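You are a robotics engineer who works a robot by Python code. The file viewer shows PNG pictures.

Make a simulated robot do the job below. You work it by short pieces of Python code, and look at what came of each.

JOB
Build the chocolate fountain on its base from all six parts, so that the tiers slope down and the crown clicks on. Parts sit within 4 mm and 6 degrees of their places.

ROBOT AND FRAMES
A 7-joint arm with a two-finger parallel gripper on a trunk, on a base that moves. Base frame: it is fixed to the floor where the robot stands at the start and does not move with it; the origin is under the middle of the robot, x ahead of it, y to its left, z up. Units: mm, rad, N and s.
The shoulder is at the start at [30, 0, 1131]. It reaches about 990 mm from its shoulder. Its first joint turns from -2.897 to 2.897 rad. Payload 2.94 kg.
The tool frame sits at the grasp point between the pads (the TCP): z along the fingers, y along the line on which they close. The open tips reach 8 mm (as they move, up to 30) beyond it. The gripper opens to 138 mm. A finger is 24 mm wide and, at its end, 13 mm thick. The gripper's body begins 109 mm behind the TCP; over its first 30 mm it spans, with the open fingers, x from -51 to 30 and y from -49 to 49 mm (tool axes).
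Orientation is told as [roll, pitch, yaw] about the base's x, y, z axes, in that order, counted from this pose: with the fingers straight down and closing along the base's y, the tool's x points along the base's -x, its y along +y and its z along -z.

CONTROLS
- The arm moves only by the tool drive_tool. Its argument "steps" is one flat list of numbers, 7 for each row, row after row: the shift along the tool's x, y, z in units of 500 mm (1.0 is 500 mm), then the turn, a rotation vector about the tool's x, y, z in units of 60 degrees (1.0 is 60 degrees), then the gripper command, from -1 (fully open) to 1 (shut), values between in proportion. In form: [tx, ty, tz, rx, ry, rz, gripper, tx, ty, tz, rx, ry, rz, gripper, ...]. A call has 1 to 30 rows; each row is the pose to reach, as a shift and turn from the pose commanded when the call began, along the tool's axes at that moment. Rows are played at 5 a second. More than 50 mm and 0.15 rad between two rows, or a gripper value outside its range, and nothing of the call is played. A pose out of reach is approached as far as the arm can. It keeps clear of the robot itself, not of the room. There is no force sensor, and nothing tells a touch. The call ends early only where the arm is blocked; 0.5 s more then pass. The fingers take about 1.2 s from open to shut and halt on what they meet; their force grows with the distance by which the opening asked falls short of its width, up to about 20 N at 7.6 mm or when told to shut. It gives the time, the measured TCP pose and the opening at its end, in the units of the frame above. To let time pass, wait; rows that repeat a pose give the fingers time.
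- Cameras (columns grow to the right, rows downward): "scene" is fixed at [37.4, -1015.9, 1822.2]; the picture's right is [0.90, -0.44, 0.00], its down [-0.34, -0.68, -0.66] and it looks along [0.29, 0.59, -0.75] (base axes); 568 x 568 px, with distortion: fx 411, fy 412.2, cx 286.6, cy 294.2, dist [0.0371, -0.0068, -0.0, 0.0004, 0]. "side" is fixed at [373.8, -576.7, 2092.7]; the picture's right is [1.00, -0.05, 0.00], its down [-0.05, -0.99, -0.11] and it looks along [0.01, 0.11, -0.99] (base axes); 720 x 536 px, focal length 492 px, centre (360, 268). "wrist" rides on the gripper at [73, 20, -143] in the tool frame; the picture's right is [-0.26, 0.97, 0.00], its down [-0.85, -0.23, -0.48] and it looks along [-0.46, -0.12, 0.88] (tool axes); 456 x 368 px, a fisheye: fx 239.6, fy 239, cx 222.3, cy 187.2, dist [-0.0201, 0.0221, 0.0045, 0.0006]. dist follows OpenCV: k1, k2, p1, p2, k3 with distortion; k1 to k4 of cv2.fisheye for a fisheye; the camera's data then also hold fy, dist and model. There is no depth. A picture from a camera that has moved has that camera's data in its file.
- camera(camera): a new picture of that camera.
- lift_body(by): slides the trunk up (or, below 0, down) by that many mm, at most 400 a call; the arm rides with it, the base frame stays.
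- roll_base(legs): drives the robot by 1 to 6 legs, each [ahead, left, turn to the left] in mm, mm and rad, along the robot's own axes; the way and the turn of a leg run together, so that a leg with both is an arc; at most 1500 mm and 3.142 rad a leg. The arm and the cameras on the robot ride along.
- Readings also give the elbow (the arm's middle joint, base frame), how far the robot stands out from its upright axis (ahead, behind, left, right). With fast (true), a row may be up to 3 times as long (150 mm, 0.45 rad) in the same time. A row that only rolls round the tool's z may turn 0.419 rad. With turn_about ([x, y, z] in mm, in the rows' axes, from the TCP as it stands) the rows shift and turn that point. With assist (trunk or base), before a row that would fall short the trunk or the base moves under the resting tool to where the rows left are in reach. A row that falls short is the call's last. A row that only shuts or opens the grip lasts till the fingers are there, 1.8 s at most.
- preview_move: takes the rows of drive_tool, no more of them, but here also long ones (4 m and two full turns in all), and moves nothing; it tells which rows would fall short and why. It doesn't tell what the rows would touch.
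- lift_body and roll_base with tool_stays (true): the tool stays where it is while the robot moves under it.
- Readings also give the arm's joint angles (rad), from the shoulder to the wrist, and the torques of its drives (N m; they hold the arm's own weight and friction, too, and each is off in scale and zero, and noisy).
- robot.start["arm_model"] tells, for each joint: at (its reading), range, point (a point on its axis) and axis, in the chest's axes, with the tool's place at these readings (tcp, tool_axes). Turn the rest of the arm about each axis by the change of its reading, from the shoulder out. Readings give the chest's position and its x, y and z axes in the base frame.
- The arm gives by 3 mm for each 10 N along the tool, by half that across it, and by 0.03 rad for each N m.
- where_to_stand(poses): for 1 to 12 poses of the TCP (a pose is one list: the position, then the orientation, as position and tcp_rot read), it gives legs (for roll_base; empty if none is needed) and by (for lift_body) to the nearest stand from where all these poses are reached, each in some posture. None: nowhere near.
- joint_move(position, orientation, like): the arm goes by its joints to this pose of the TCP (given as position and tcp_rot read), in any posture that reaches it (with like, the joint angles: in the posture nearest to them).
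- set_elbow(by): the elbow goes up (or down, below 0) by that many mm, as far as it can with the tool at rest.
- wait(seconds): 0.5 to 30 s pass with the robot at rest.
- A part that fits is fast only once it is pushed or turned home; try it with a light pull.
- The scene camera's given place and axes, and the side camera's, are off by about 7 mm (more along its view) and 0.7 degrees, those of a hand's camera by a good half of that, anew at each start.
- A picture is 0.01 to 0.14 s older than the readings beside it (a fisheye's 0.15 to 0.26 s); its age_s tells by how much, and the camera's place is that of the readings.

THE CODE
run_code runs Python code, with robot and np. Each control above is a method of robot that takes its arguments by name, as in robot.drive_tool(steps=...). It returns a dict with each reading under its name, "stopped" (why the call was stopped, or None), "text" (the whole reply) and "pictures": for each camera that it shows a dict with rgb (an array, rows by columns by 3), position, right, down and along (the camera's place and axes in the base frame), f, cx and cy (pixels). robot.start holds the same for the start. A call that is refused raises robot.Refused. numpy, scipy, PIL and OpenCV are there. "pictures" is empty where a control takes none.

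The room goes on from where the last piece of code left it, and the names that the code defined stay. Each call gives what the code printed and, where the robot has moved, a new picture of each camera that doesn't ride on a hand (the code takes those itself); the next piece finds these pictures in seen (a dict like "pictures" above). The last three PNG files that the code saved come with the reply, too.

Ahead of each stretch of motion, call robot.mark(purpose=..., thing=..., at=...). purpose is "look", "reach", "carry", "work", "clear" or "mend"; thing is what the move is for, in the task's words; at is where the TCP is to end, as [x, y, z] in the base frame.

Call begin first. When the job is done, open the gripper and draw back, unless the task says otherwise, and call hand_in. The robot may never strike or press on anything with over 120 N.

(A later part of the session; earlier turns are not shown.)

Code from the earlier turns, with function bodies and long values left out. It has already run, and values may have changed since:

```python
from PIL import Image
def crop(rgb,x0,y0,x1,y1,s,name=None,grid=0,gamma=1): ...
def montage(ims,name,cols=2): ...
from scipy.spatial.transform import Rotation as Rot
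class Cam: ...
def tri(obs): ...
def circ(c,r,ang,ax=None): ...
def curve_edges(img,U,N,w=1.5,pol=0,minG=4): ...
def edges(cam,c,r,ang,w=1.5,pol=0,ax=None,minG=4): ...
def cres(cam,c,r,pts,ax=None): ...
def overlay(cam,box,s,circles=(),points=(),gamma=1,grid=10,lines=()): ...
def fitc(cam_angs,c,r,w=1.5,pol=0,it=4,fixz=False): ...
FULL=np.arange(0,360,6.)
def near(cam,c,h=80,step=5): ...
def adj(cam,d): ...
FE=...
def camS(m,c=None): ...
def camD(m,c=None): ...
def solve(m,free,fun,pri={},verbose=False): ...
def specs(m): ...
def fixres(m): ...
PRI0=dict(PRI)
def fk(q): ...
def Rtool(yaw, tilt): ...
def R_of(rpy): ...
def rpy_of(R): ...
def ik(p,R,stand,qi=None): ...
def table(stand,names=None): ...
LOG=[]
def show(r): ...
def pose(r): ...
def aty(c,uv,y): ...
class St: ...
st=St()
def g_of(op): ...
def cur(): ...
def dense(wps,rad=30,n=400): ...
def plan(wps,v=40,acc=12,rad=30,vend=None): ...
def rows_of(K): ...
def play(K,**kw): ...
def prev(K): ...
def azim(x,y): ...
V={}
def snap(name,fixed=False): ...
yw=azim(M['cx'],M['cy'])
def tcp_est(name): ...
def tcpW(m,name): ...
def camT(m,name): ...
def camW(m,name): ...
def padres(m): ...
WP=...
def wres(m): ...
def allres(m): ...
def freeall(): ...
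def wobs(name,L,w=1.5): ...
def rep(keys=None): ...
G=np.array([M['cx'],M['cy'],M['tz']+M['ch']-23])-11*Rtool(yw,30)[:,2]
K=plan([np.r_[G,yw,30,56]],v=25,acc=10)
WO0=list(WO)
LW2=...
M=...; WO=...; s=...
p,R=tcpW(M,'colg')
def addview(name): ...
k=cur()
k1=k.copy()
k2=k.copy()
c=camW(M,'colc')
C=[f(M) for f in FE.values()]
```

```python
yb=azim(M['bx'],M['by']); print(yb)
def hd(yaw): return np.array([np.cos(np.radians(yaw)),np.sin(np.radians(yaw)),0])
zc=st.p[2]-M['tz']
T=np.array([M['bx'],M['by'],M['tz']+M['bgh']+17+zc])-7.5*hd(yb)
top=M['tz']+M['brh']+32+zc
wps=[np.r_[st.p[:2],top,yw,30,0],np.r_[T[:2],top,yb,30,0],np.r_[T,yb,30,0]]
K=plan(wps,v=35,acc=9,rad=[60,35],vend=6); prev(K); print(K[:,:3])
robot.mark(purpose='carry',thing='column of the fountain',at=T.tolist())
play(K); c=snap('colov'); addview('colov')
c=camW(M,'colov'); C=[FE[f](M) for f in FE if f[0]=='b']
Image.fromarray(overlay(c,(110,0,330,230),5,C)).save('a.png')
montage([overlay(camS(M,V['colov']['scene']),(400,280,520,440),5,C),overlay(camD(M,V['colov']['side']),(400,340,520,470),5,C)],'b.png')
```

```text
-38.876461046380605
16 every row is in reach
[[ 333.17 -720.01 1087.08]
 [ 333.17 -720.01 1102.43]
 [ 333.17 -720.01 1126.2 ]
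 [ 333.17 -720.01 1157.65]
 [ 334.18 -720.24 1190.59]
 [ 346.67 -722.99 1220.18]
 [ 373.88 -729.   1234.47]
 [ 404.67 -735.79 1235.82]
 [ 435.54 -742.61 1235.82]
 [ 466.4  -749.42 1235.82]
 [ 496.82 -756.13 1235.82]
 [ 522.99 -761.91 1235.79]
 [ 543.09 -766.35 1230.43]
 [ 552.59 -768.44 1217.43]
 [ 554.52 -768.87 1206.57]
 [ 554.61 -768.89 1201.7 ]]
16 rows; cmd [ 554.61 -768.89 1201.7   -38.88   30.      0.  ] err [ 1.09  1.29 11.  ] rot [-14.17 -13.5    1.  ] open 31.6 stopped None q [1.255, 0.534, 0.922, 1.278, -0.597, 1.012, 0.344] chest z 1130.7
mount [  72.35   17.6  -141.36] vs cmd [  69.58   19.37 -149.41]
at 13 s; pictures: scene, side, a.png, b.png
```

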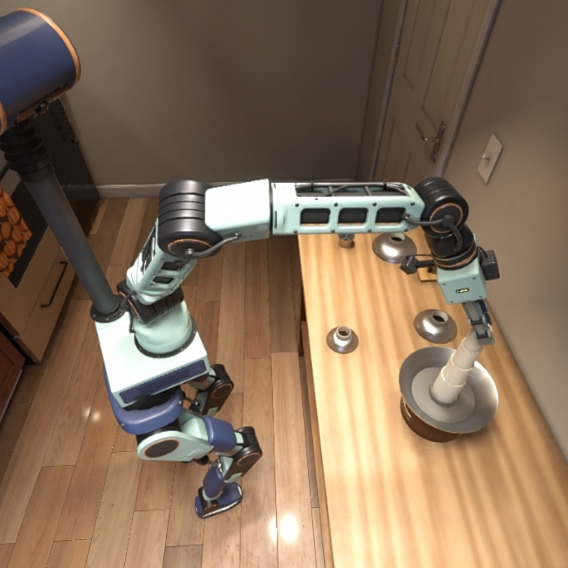

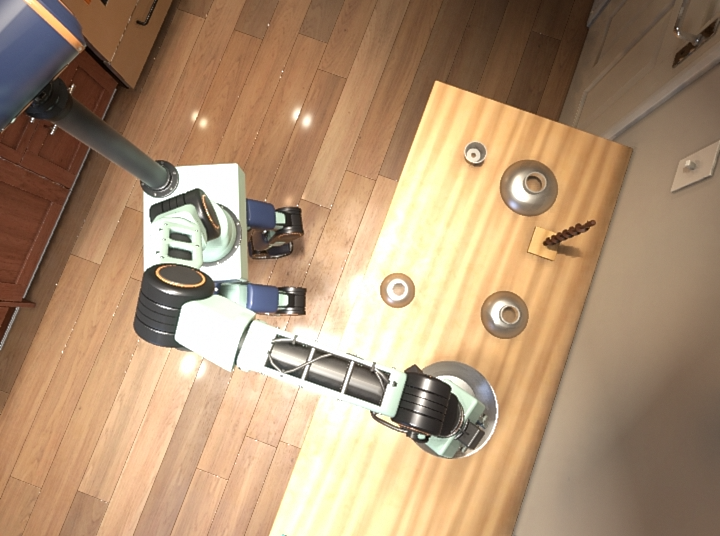

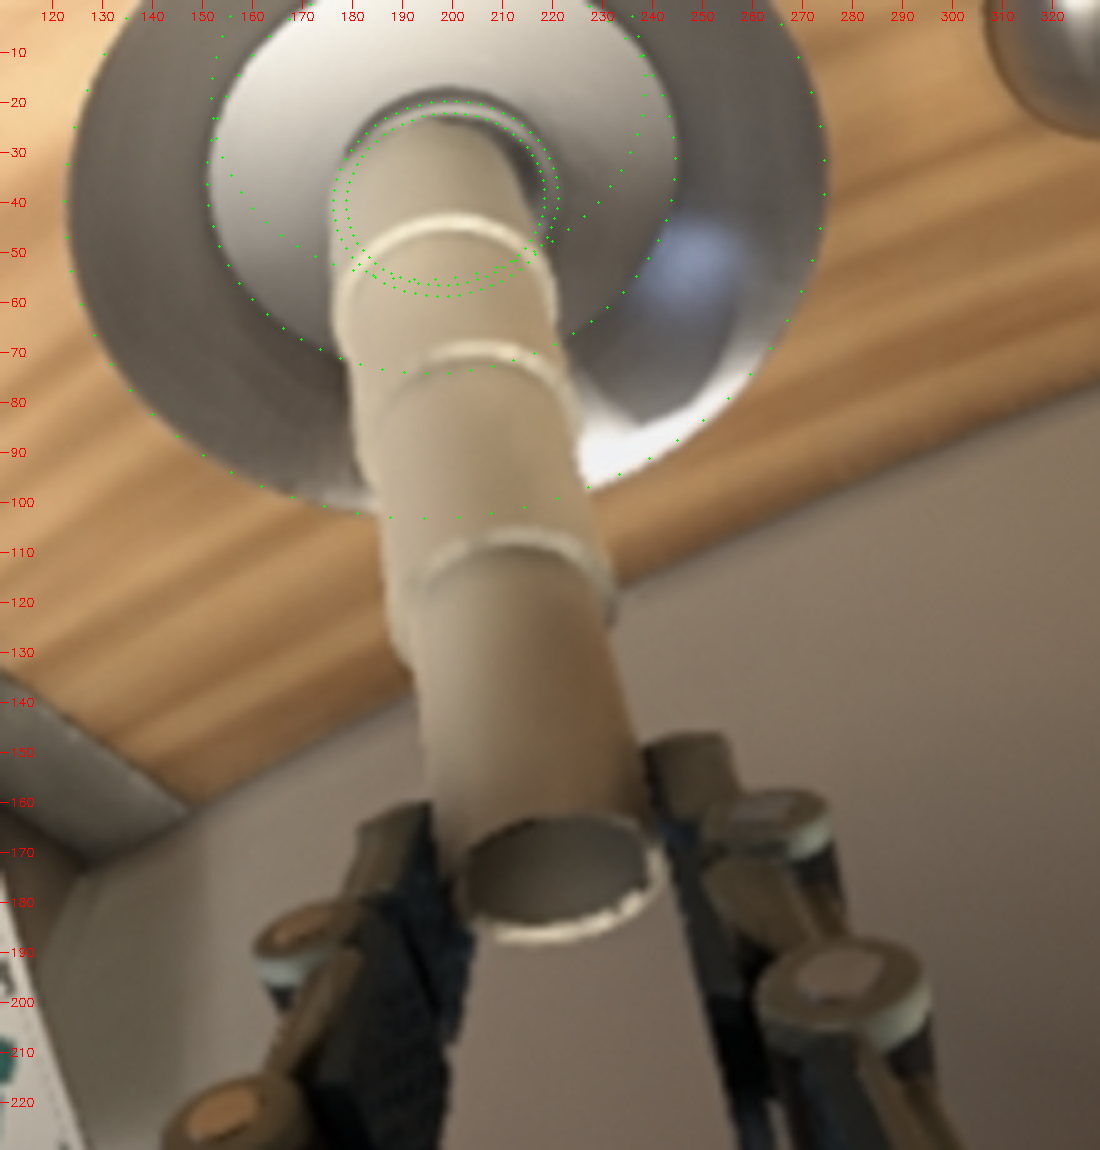

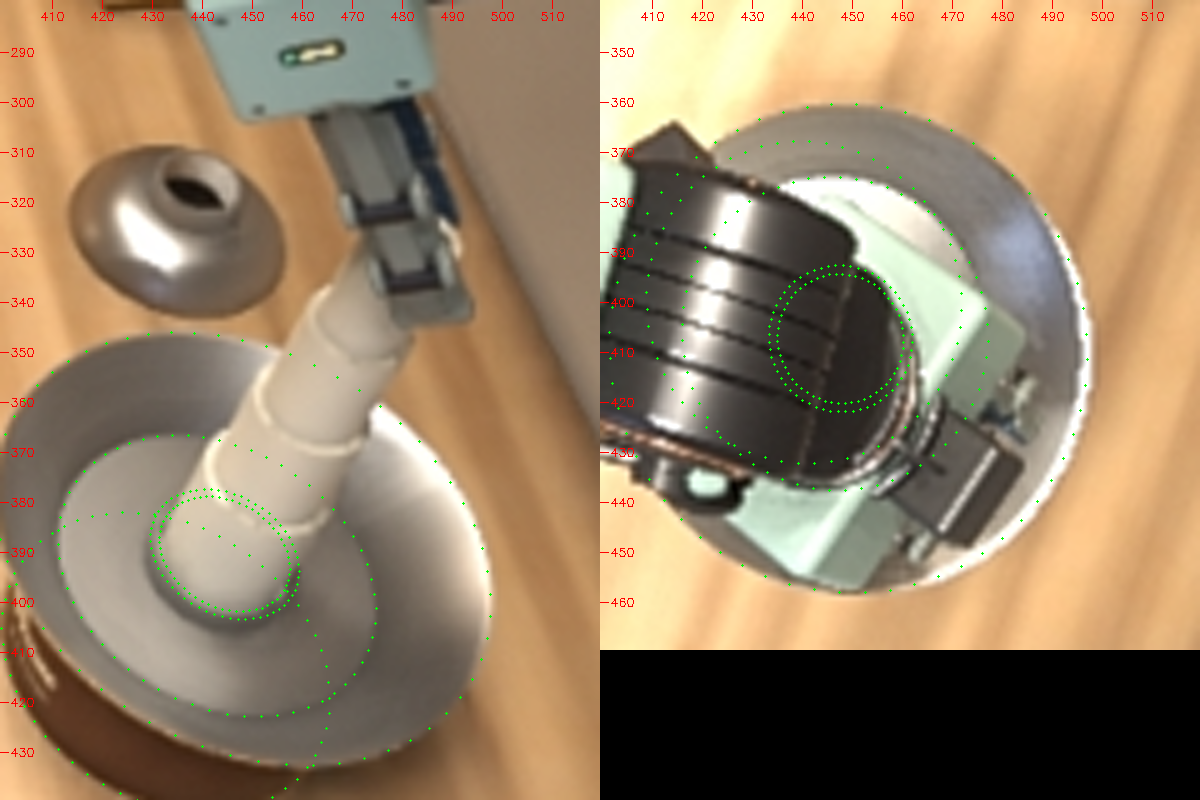

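```python
print(st.r['text'])
def axis_of(a,b): 
    v=np.array([a,b,1.]); return v/np.linalg.norm(v)
def colfe(m,pre,f):
    ax=axis_of(m[pre+'a'],m[pre+'b']); o=np.array([m[pre+'x'],m[pre+'y'],m[pre+'z']])
    c,r=FE[f](m); return o+ax*(c[2]-m['tz']),r,ax
def heldfit(name,fe,init,pts,specs_,ws=(2.5,1.5,1.0),pri=None):
    m=dict(M); m.update(init); free=list(init)
    cams={'w':camW(M,name),'s':camS(M,V[name]['scene']),'d':camD(M,V[name]['side'])}
    pr={k:(init[k],0.05 if k[-1] in 'ab' else 20) for k in free}; pr.update(pri or {})
    E=[]
    def fun(m):
        r=[(cams[k].proj(fe(m,f)[0])-u)/1.0 for k,f,u in pts]+[cres(cams[k],*fe(m,f)[:2],e,fe(m,f)[2])/(0.35 if k=='w' else 0.6)*min(1,np.sqrt(12/len(e))) for k,f,e in E if len(e)]
        return np.concatenate(r+[[0.]])
    if pts: m,sd,s=solve(m,free,fun,pr)
    for w_ in ws:
        E=[]
        for k,f,h,off,pol in specs_:
            c,r,ax=fe(m,f); a=FULL if h>=180 else near(cams[k],c,h,5)+off
            E.append((k,f,edges(cams[k],c,r,a,w_,pol,ax)))
        m,sd,s=solve(m,free,fun,pr)
    print({k:(round(m[k],4 if k[-1] in 'ab' else 2),float(round(sd[k],4 if k[-1] in 'ab' else 2))) for k in free},'rms',np.std(s.fun).round(2),[len(e) for _,_,e in E])
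    return m,cams,E
CF=['cin','cout','c0','c1','c2','c3','c1i','c2i','c3i']
fe=lambda m,f:colfe(m,'h',f)
m,cams,E=heldfit('colov',fe,dict(hx=558,hy=-777,hz=963,ha=0.0,hb=0.0),[('w','cin',(220.5,174.5)),('w','c0',(194,41)),('s','c0',(445,391))],
  [('w','cin',180,0,1),('w','c0',70,0,-1),('w','c1',70,0,-1),('w','c2',60,0,-1),('w','c1i',70,0,1),('w','c2i',60,0,1),('w','c3i',60,0,1),('s','c0',80,0,-1),('s','c1',70,0,-1),('s','c1i',70,0,1),('s','c2',70,0,-1),('s','c2i',70,0,1)])
C=[fe(m,f) for f in CF]
p,R=tcpW(M,'colov'); print('top in tool',R.T@(fe(m,'cin')[0]-p),'axis in tool',R.T@fe(m,'cin')[2])
p,R=tcpW(M,'colg'); print('before: top in tool',R.T@(FE['cin'](M)[0]-p))
Image.fromarray(overlay(cams['w'],(150,0,300,230),5,C,[e for k,f,e in E if k=='w'])).save('a.png')
Image.fromarray(overlay(cams['s'],(410,295,510,415),9,C,[e for k,f,e in E if k=='s'])).save('b.png')
```

```text
clock: 13.2
position: [555.7, -767.6, 1212.7]
tcp_rot: [-0.003, -0.543, -0.676]
opening: 31.6
joint angles: [1.255, 0.534, 0.922, 1.278, -0.597, 1.012, 0.344]
joint torques: [-0.15, -9.45, 0.83, -2.27, 0.63, 2.08, 0.12]
elbow: [126.2, -534.0, 1428.0]
joints allow a turn about the tool's z of: [2.967, -3.491]
trunk travel left (down, up): [-351.0, 102.0]
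robot x, y, heading: [10.9, -353.9, 0.003]
stands out: [583.0, 283.0, 283.0, 453.0]
chest position: [8.7, -353.3, 1130.7]
chest axes: [[1.0, 0.0, 0.0014], [0.0, 1.0, -0.0012], [-0.0014, 0.0012, 1.0]]
{'hx': (555.02, 0.18), 'hy': (-776.96, 0.14), 'hz': (966.89, 0.25), 'ha': (0.0248, 0.0013), 'hb': (0.0164, 0.0013)} rms 0.48 [47, 23, 28, 13, 29, 22, 22, 32, 25, 29, 23, 29]
top in tool [-0.4  -0.26 13.96] axis in tool [-0.52  0.02 -0.85]
before: top in tool [-12.25   1.21  -6.81]
at 13 s; pictures: a.png, b.png
```

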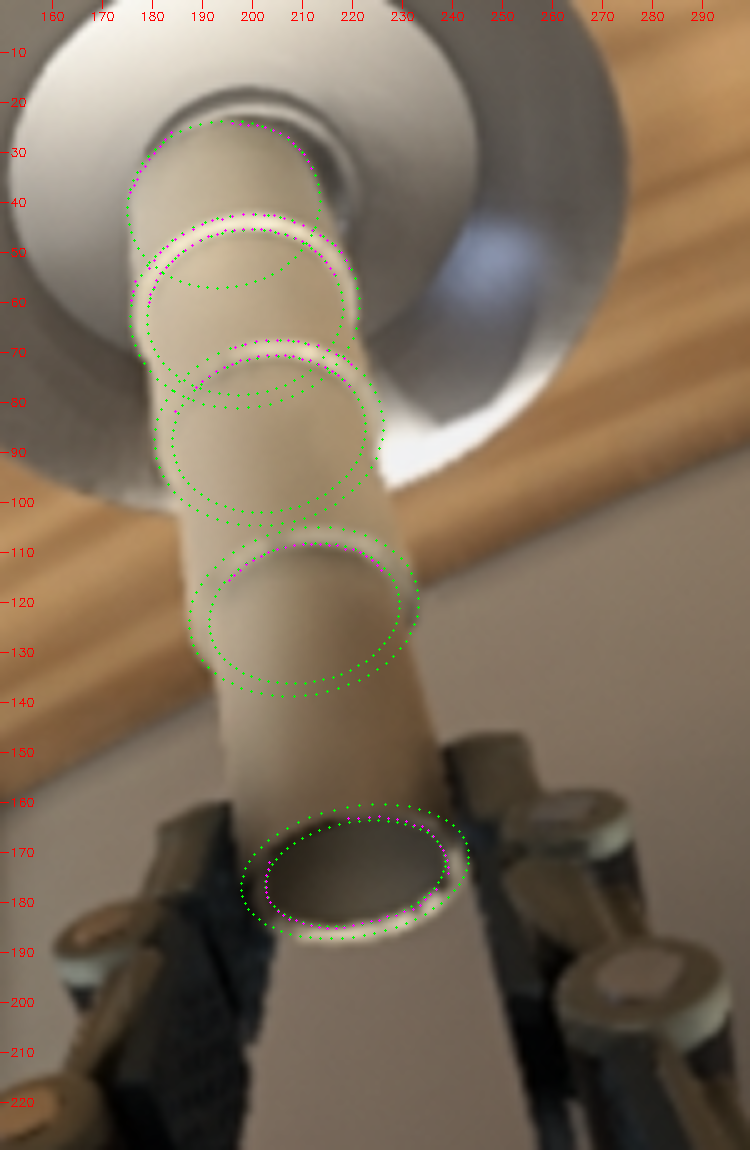

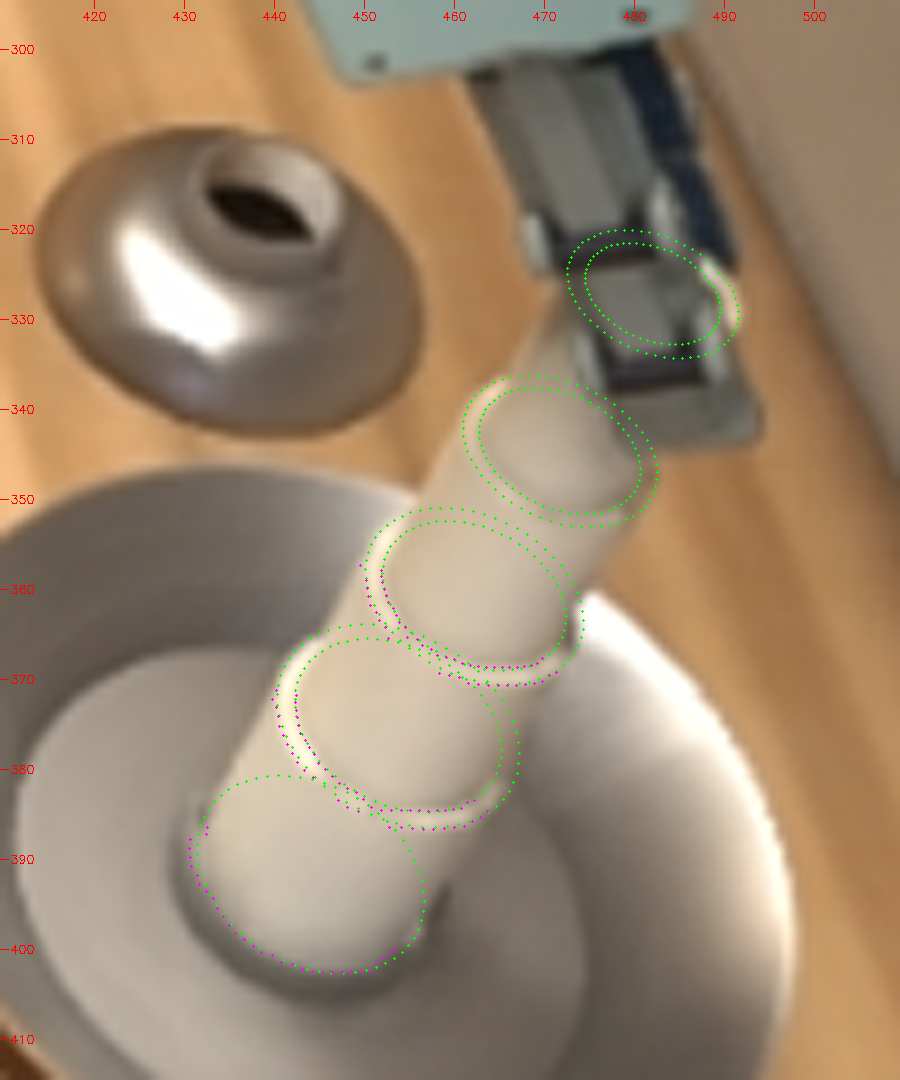

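```python
TQ=[(cur(),st.r['joint torques'],st.r['joint angles'])]
k=cur(); k[2]=1215.5
robot.mark(purpose='mend',thing='column of the fountain',at=k[:3].tolist())
play(plan([k],v=8,acc=6)); print(st.r['joint torques']); c=snap('colov2'); addview('colov2')
def basefix(name,L):
    global M,WO
    old=[o for o in WO if o[0]!=name]
    for w_ in (2.5,1.2):
        WO=old+wobs(name,L,w_)
        cur_=[o for o in WO if o[0]==name]
        def fun(m):
            c=camW(m,name); return np.concatenate([cres(c,*FE[f](m)[:2],e,*FE[f](m)[2:])/0.35*min(1,np.sqrt(12/len(e))) for n,f,e in cur_ if len(e)])
        M,_,s=solve(M,[f'{name}_{i}' for i in range(6)],fun,PRI0)
    print(name,[round(M[f'{name}_{i}'],4) for i in range(6)],np.std(s.fun).round(2),[len(o[2]) for o in cur_])
LB=[('bfloor',45,90,-1),('bfloor',45,-90,-1),('brim',35,115,0),('brim',35,-115,0)]
basefix('colov2',LB)
SC=[('w','cin',180,0,1),('w','c0',70,0,-1),('w','c1',70,0,-1),('w','c2',60,0,-1),('w','c1i',70,0,1),('w','c2i',60,0,1),('w','c3i',60,0,1),('s','c0',80,0,-1),('s','c1',70,0,-1),('s','c1i',70,0,1),('s','c2',70,0,-1),('s','c2i',70,0,1)]
m,cams,E=heldfit('colov2',fe,dict(hx=556,hy=-772,hz=969,ha=0.02,hb=-0.01),[],SC,ws=(4,3,2,1.2))
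C=[fe(m,f) for f in CF]+[FE[f](M) for f in ('bgi','bgo','bfloor','brim')]
p,R=tcpW(M,'colov2'); print('top in tool',R.T@(fe(m,'cin')[0]-p),'axis in tool',R.T@fe(m,'cin')[2])
Image.fromarray(overlay(cams['w'],(110,0,300,230),5,C,[e for k,f,e in E if k=='w'])).save('a.png')
Image.fromarray(overlay(cams['s'],(410,295,510,415),9,C,[e for k,f,e in E if k=='s'])).save('b.png')
```

```text
3 rows; cmd [ 554.61 -768.89 1215.5   -38.88   30.      0.  ] err [-0.31 -0.71 -1.7 ] rot [0.96 2.57 0.02] open 31.6 stopped None q [1.244, 0.541, 0.918, 1.246, -0.585, 1.052, 0.333] chest z 1129.4
[0.08, -25.23, 3.21, -12.23, -0.38, -1.55, 0.08]
mount [  72.19   20.52 -143.95] vs cmd [  72.5    19.84 -142.55]
colov2 [0.161, 0.1318, -1.5777, 0.0001, 0.0001, -0.0] 0.63 [19, 13, 15, 15]
{'hx': (553.68, 0.16), 'hy': (-775.48, 0.15), 'hz': (968.26, 0.24), 'ha': (0.0221, 0.0012), 'hb': (0.0122, 0.0014)} rms 0.48 [40, 23, 29, 19, 29, 23, 21, 31, 26, 29, 24, 29]
top in tool [ 0.15 -0.13 12.31] axis in tool [-0.5   0.02 -0.86]
at 14 s; pictures: scene, side, a.png, b.png
```

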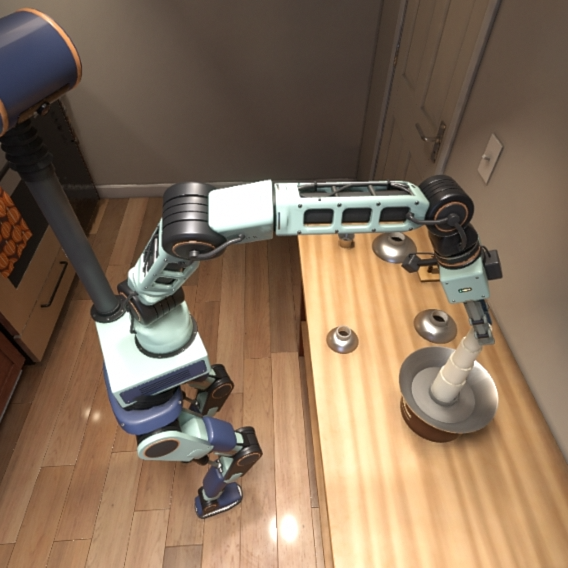

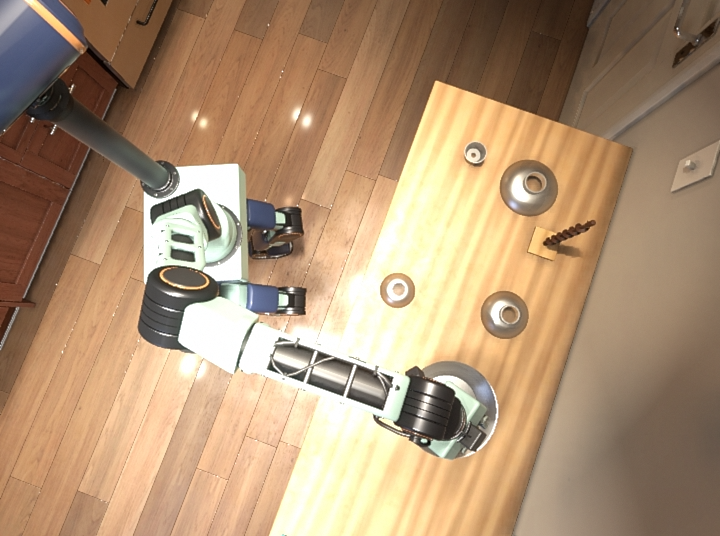

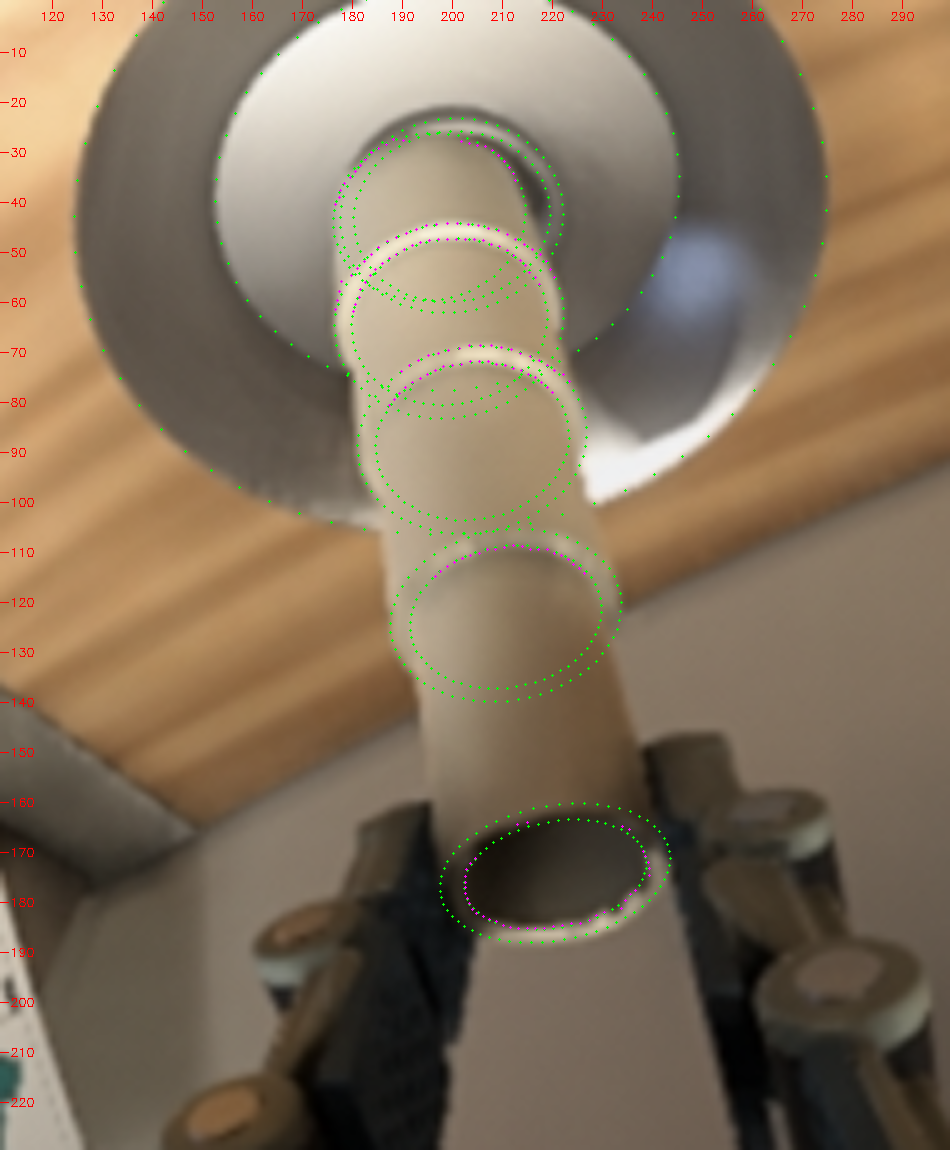

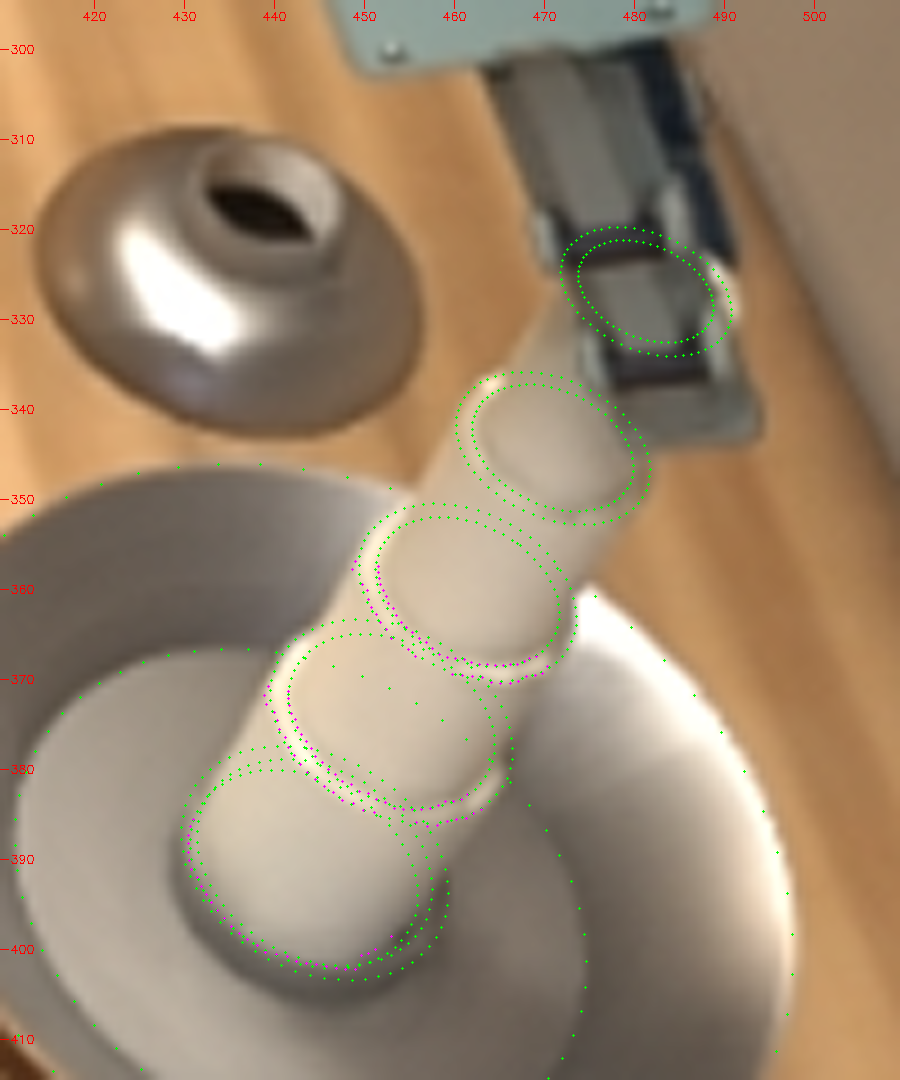

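```python
FO=[]  # later fixed-camera observations: (view,kind,feature,points)
def fobs(name,kind,L,w=1.2):
    c=camS(M,V[name]['scene']) if kind=='s' else camD(M,V[name]['side']); out=[]
    for f,h,off,pol in L:
        fe_=FE[f](M); a=FULL if h>=180 else near(c,fe_[0],h,5)+off
        out.append((name,kind,f,edges(c,fe_[0],fe_[1],a,w,pol,fe_[2] if len(fe_)>2 else None)))
    return out
def fores(m):
    cam={'s':camS(m),'d':camD(m)}
    return np.concatenate([[0.]]+[cres(cam[k],*FE[f](m)[:2],e,*FE[f](m)[2:])/0.35*min(1,np.sqrt(12/len(e))) for n,k,f,e in FO if len(e)])
def allres(m): return np.concatenate([fixres(m),padres(m),wres(m),fores(m)])
def addcol(pre,vals):
    for k,v in zip('xyzab',vals): M[pre+k]=v; PRI0[pre+k]=(v,0.05 if k in 'ab' else 20)
    for f in CF: FE[pre+f]=lambda m,f=f:colfe(m,pre,f)
addcol('A',(555.0,-777,966.9,0.0248,0.0164)); addcol('B',(553.7,-775.5,968.3,0.022,0.012))
M['bgh']=107; PRI0['bgh']=(107,3)
FE['bgb']=lambda m:((m['bx'],m['by'],m['tz']+m['bfh']),m['bgo'])
FE['bgbi']=lambda m:((m['bx'],m['by'],m['tz']+m['bfh']),m['bgi'])
WObase=[o for o in WO if o[0] in('colpre','colg')]
for w_ in (1.8,1.2):
    WO=list(WObase); FO=[]
    for n,pre in (('colov','A'),('colov2','B')):
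        WO+=wobs(n,LB+[('bgb',45,10,1),('bgo',30,25,-1),('bgi',25,35,1)]+[(pre+f,h,o,pl) for k,f,h,o,pl in SC if k=='w'],w_)
        FO+=fobs(n,'s',[(pre+f,h,o,pl) for k,f,h,o,pl in SC if k=='s'],w_)
    FO+=fobs('colpre','s',[('bgb',70,0,1),('bgbi',60,180,-1),('bgo',60,0,-1)],w_)
    M,sd,s=solve(M,freeall(),allres,PRI0)
rep(); print(np.std(s.fun))
for n in ('colpre','colg','colov','colov2'): print(n,[round(M[f'{n}_{i}'],4) for i in range(6)],'tcp-cmd',tcpW(M,n)[0]-V[n]['pc'])
C=[FE[f](M) for f in ('Bc0','Bc1','bgi','bgo','bgb','bfloor','brim')]
montage([overlay(camW(M,'colov2'),(160,5,240,75),9,C,[e for n,f,e in WO if n=='colov2']),overlay(camS(M,V['colpre']['scene']),(420,368,470,413),14,C[2:],[o[3] for o in FO if o[0]=='colpre'])],'a.png')
```

```text
tz=859.7(2) bx=560.3(1) by=-773.2(1) bfh=87.7(0.6) bfr=69.43(0.3) brh=123.2(0.6) brr=105(0.4) bgh=104.3(0.7) bgi=27.65(0.3) bgo=31.3(0.2) bpr=77.14(0.4) pinh=102.6(1) cx=336.4(0.9) cy=-724.3(1) ch=233.9(0.9) cri=12.93(0.08) cr4=16.17(0.1) cr3=19.54(0.1) cr2=23.16(0.1) cr1=27.05(0.1) ch1=69.62(0.4) ch2=124.4(0.6) ch3=180.1(0.8) t1x=821.4(2) t1y=-253.6(2) t1r=74.67(0.3) t1h=50.94(0.9) t1i=24.5(3) t1o=26.87(0.2) t2x=732.9(2) t2y=-573.2(1) t2r=59.95(0.3) t2h=47.06(1) t2i=19.19(0.2) t2o=23.36(0.2) t3x=470.1(1) t3y=-499(1) t3r=44.28(0.2) t3h=42.83(1) t3i=15.2(0.6) t3o=20.81(0.7) kx=681.4(2) ky=-166.8(2) kh=44.32(1) kr=25.42(0.5) kfh=21.21(2) kfr=17.41(0.3) khr=6.138(0.2) kbr=17.3(1) ax=846.8(2) ay=-400.6(2) ah=270.5(2) s0=9.144(2) s1=-2.795(2) s2=-10.66(2) s3=-0.002818(0.001) s4=0.004009(0.001) s5=0.004966(0.003) d0=5.929(3) d1=3.919(2) d2=-0.4084(3) d3=-0.004166(0.002) d4=0.005374(0.002) d5=0.001553(0.003) w0=-3.543(0.4) w1=0.16(0.5) w2=2.314(2) w3=-0.002201(0.002) w4=0.0065(0.002) w5=0.001083(0.002) ph=11.14(0.2) tip138=6.243(2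) tip70=25.07(2) dl=34.09(1) pl0=39.94(1) pl1=72.52(1) Ax=554.4(1) Ay=-777.1(1) Az=967.9(2) Aa=0.02283(0.002) Ab=0.01845(0.002) Bx=553.6(1) By=-775(1) Bz=969(2) Ba=0.02326(0.002) Bb=0.0114(0.002)
0.5507341909961954
colpre [0.4294, 0.5791, -0.2257, -0.0005, 0.0004, -0.0003] tcp-cmd [-0.58  0.49  0.05]
colg [-1.344, -0.4703, 1.4119, -0.0001, -0.001, 0.0003] tcp-cmd [-1.26  1.11  0.7 ]
colov [-0.4535, -0.313, 0.3088, -0.0005, 0.0001, -0.0001] tcp-cmd [ 0.06  0.43 11.17]
colov2 [0.4573, 0.2407, -0.8279, 0.0008, 0.0008, -0.0] tcp-cmd [-0.05  0.24 -1.79]
at 14 s; pictures: a.png
```

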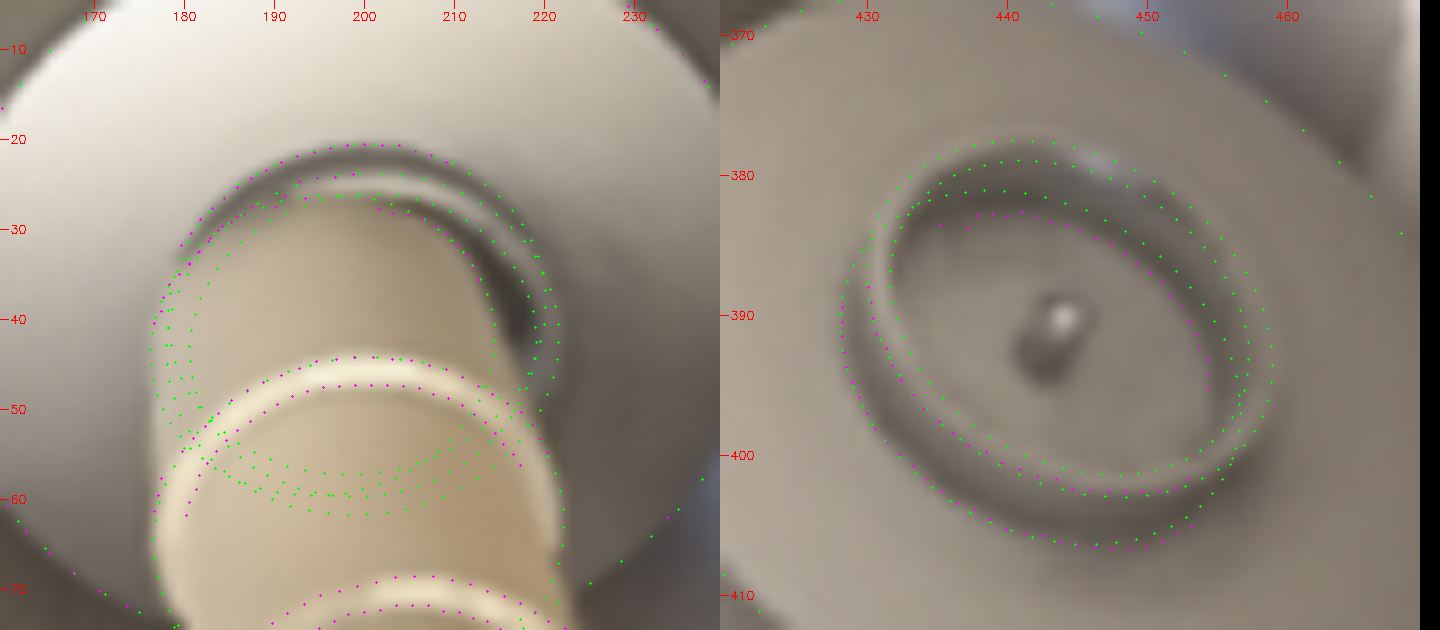

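```python
st.ex=np.zeros(2)
def cur(): return np.r_[st.p,st.yaw,st.tilt,st.op,st.ex]
def pad8(w):
    w=np.array(w,float); return w if len(w)==8 else np.r_[w,0,0]
def Rk(k): return Rot.from_rotvec([k[6],k[7],0]).as_matrix()@Rtool(k[3],k[4])
def dense(wps,rad=30,n=400):
    W=np.array([cur()]+[pad8(w) for w in wps])
    wt=np.array([1,1,1,5.2,5.2,0.0,300,300])
    L=np.linalg.norm(np.diff(W,axis=0)*wt,axis=1)+1e-6
    out=[W[0]]
    for i in range(1,len(W)-1):
        ri=rad[i-1] if hasattr(rad,'__len__') else rad
        a=min(ri,L[i-1]*(0.95 if i==1 else 0.5)); b=min(ri,L[i]*(0.95 if i==len(W)-2 else 0.5))
        A=W[i]+(W[i-1]-W[i])*a/L[i-1]; B=W[i]+(W[i+1]-W[i])*b/L[i]
        for t in np.linspace(0,1,20): out.append((1-t)**2*A+2*t*(1-t)*W[i]+t*t*B)
    out.append(W[-1]); out=np.array(out)
    s=np.r_[0,np.cumsum(np.linalg.norm(np.diff(out,axis=0)*wt,axis=1)+1e-9)]
    return s,out
def plan(wps,v=40,acc=12,rad=30,vend=None):
    s,P=dense(wps,rad); L=s[-1]
    ss=np.linspace(0,L,600); vv=np.minimum(v,np.minimum(np.sqrt(2*acc*ss)+1,np.sqrt(2*(vend or acc)*(L-ss))+1))
    T=np.r_[0,np.cumsum(np.diff(ss)/((vv[1:]+vv[:-1])/2))]; n=max(1,int(np.ceil(T[-1])))
    sk=np.interp(np.linspace(0,T[-1],n+1)[1:],T,ss)
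    return np.stack([np.interp(sk,s,P[:,j]) for j in range(8)],1)
def rows_of(K):
    out=[]
    for k in K:
        k=pad8(k); R=Rk(k)
        out+=list(st.R.T@(k[:3]-st.p)/500)+list(Rot.from_matrix(st.R.T@R).as_rotvec()/(np.pi/3))+[g_of(k[5])]
    return [float(x) for x in out]
def play(K,**kw):
    K=np.array([pad8(k) for k in K])
    assert len(K)<=30,len(K)
    r=robot.drive_tool(steps=rows_of(K),**kw); k=K[-1]
    st.p=k[:3].copy(); st.yaw,st.tilt,st.op=k[3:6]; st.ex=k[6:].copy(); st.R=Rk(k); st.r=r
    p,R=pose(r); LOG.append((cur(),r))
    print(len(K),'rows; cmd',cur()[:6],'err',p-st.p,'rot',1000*Rot.from_matrix(R@st.R.T).as_rotvec(),'open',r['opening'],'stopped',r['stopped'],'\n  q',r['joint angles'],'tq',r['joint torques'],'chest z',r['chest position'][2])
    if r['stopped'] or 'short' in r['text']: print(r['text'])
    return r
def aligned(foot,ax,target,name,dz=0):
    # command that turns the held part upright and puts its foot over target
    p,R=tcpW(M,name); om=np.array([ax[1]/ax[2],-ax[0]/ax[2],0]); f2=p+Rot.from_rotvec(om).apply(foot-p)
    k=cur(); k[:2]+=np.array(target[:2])-f2[:2]; k[2]+=foot[2]-f2[2]+dz; k[6:]+=om[:2]; return k
o,_,ax=FE['Bc0'](M); k=aligned(o,ax,(M['bx'],M['by']),'colov2',1.5); print(k-cur())
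robot.mark(purpose='carry',thing='column of the fountain',at=k[:3].tolist())
play(plan([k],v=5,acc=3)); c=snap('colov3'); addview('colov3'); basefix('colov3',LB+[('bgb',45,10,1)])
m,cams,E=heldfit('colov3',fe,dict(hx=560,hy=-773,hz=970.5,ha=0.0,hb=0.0),[],SC,ws=(3,2,1.2))
C=[fe(m,f) for f in CF]+[FE[f](M) for f in ('bgi','bgo','bfloor','brim')]
p,R=tcpW(M,'colov3'); print('top in tool',R.T@(fe(m,'cin')[0]-p),'axis in tool',R.T@fe(m,'cin')[2])
montage([overlay(cams['w'],(160,5,240,75),9,C,[e for k,f,e in E if k=='w']),overlay(cams['s'],(420,368,470,413),14,C,[e for k,f,e in E if k=='s']),crop(cams['w'].rgb,160,5,240,75,9),crop(cams['s'].rgb,420,368,470,413,14)],'a.png')
```

```text
[ 1.   -0.93  1.51  0.    0.    0.    0.01 -0.02]
3 rows; cmd [ 555.61 -769.82 1217.01  -38.88   30.      0.  ] err [ 0.29 -0.08  0.29] rot [-2.04  7.38 -0.4 ] open 31.6 stopped None 
  q [1.258, 0.541, 0.927, 1.25, -0.571, 1.035, 0.328] tq [-0.58, -24.8, 3.18, -12.66, -0.33, -1.63, 0.07] chest z 1129.6
mount [  72.61   18.14 -141.07] vs cmd [  71.65   18.86 -141.4 ]
colov3 [0.2292, 0.5666, 0.4359, 0.0001, -0.0, 0.0] 0.55 [19, 12, 15, 15, 19]
{'hx': (559.64, 0.17), 'hy': (-774.22, 0.15), 'hz': (971.78, 0.28), 'ha': (0.0055, 0.0012), 'hb': (0.0006, 0.0013)} rms 0.47 [49, 29, 28, 21, 29, 25, 21, 33, 28, 29, 18, 22]
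top in tool [ 0.03 -0.38 13.6 ] axis in tool [-0.51  0.02 -0.86]
at 15 s; pictures: scene, side, a.png
```

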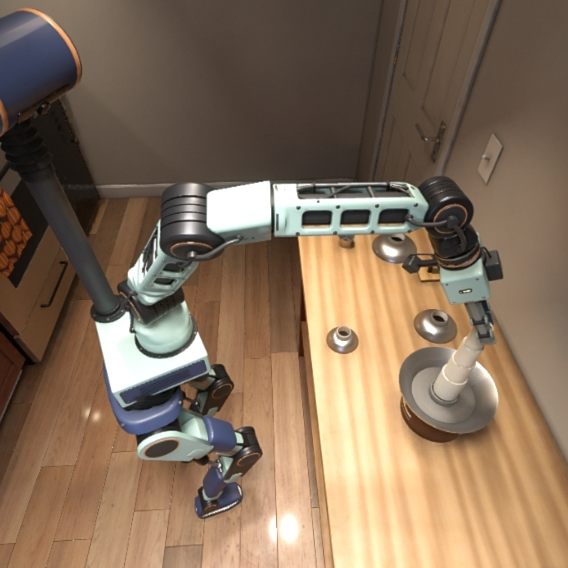

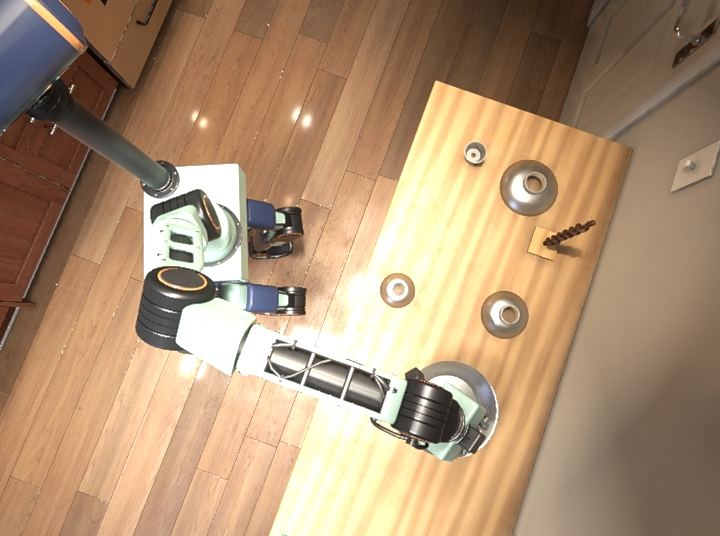

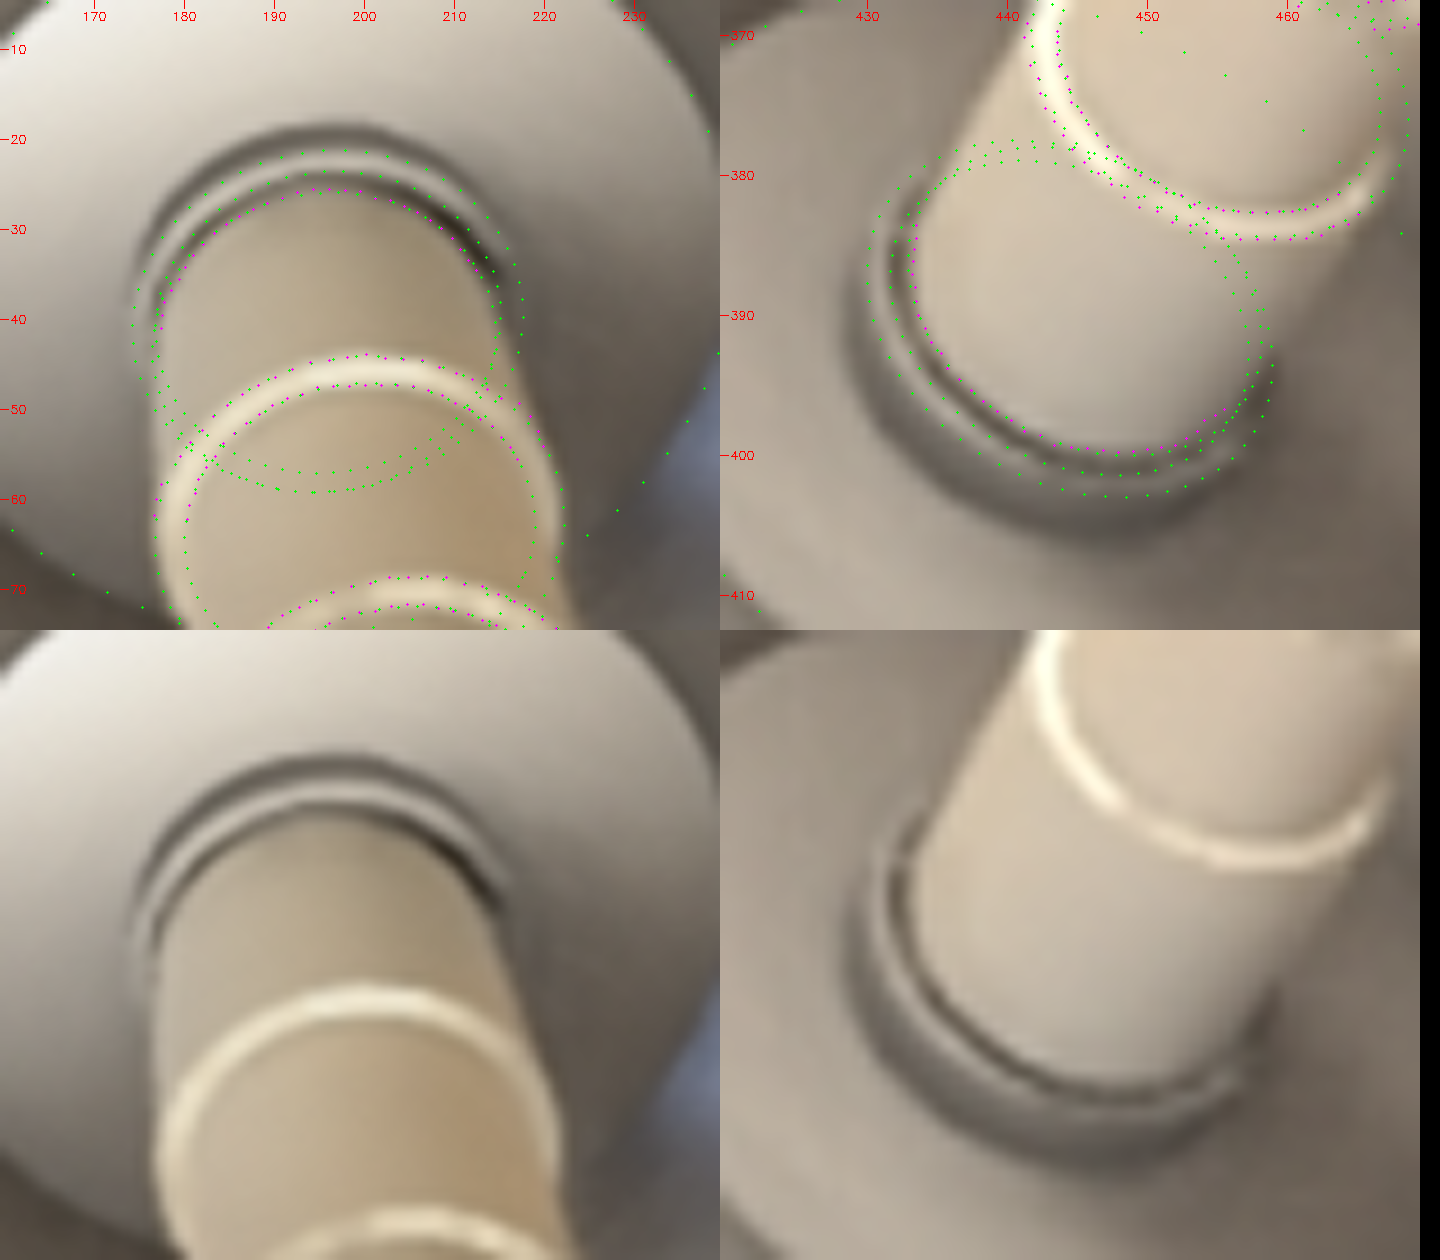

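```python
k=cur(); k[:3]+=[0.6,0.9,-3]; k2=k.copy(); k2[2]-=10
robot.mark(purpose='carry',thing='column of the fountain',at=(k2[:3]-[0,0,12]).tolist())
r=play(plan([k,k2],v=4,acc=3,rad=2))
err=r['position'][2]-st.p[2]
if err<2.0:
    k=cur(); k[2]-=12.5; r=play(plan([k],v=4,acc=3))
c=snap('colin'); addview('colin'); basefix('colin',LB+[('bgb',45,10,1)])
dz=r['position'][2]-V['colov3']['p'][2]
SC2=[x for x in SC if x[1]!='c0']
m,cams,E=heldfit('colin',fe,dict(hx=560,hy=-773,hz=971.8+dz,ha=0.0,hb=0.0),[],SC2,ws=(3,2,1.2))
C=[fe(m,f) for f in CF]+[FE[f](M) for f in ('bgi','bgo','bfloor','brim')]
p,R=tcpW(M,'colin'); print('top in tool',R.T@(fe(m,'cin')[0]-p),'axis in tool',R.T@fe(m,'cin')[2],'floor',M['tz']+M['bfh'])
montage([overlay(cams['w'],(150,0,260,200),4,C,[e for k,f,e in E if k=='w']),overlay(cams['s'],(410,310,500,415),8,C,[e for k,f,e in E if k=='s'])],'a.png')
```

```text
4 rows; cmd [ 556.21 -768.92 1204.01  -38.88   30.      0.  ] err [-0.71  0.32 -0.11] rot [-2.04  7.38 -0.4 ] open 31.6 stopped None 
  q [1.264, 0.538, 0.918, 1.29, -0.572, 0.998, 0.34] tq [0.11, -25.29, 3.4, -12.6, -0.21, -1.61, 0.0] chest z 1129.6
4 rows; cmd [ 556.21 -768.92 1191.51  -38.88   30.      0.  ] err [-0.71 -0.18  2.29] rot [-3.86  1.11 -0.89] open 31.6 stopped None 
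  q [1.269, 0.538, 0.911, 1.319, -0.574, 0.965, 0.347] tq [-0.22, -20.29, 2.86, -9.04, 0.43, -0.71, 0.08] chest z 1131.1
mount [  71.22   18.93 -142.86] vs cmd [  70.67   18.83 -144.89]
colin [-0.0447, 0.469, 0.5689, 0.0001, 0.0001, 0.0] 0.6 [19, 13, 15, 15, 19]
{'hx': (560.51, 0.2), 'hy': (-773.38, 0.2), 'hz': (950.0, 0.28), 'ha': (-0.0009, 0.0016), 'hb': (0.0026, 0.0017)} rms 0.4 [43, 29, 20, 29, 24, 22, 29, 29, 28, 29]
top in tool [ 0.18 -0.2  12.79] axis in tool [-0.51  0.02 -0.86] floor 947.3605979934031
at 17 s; pictures: scene, side, a.png
```

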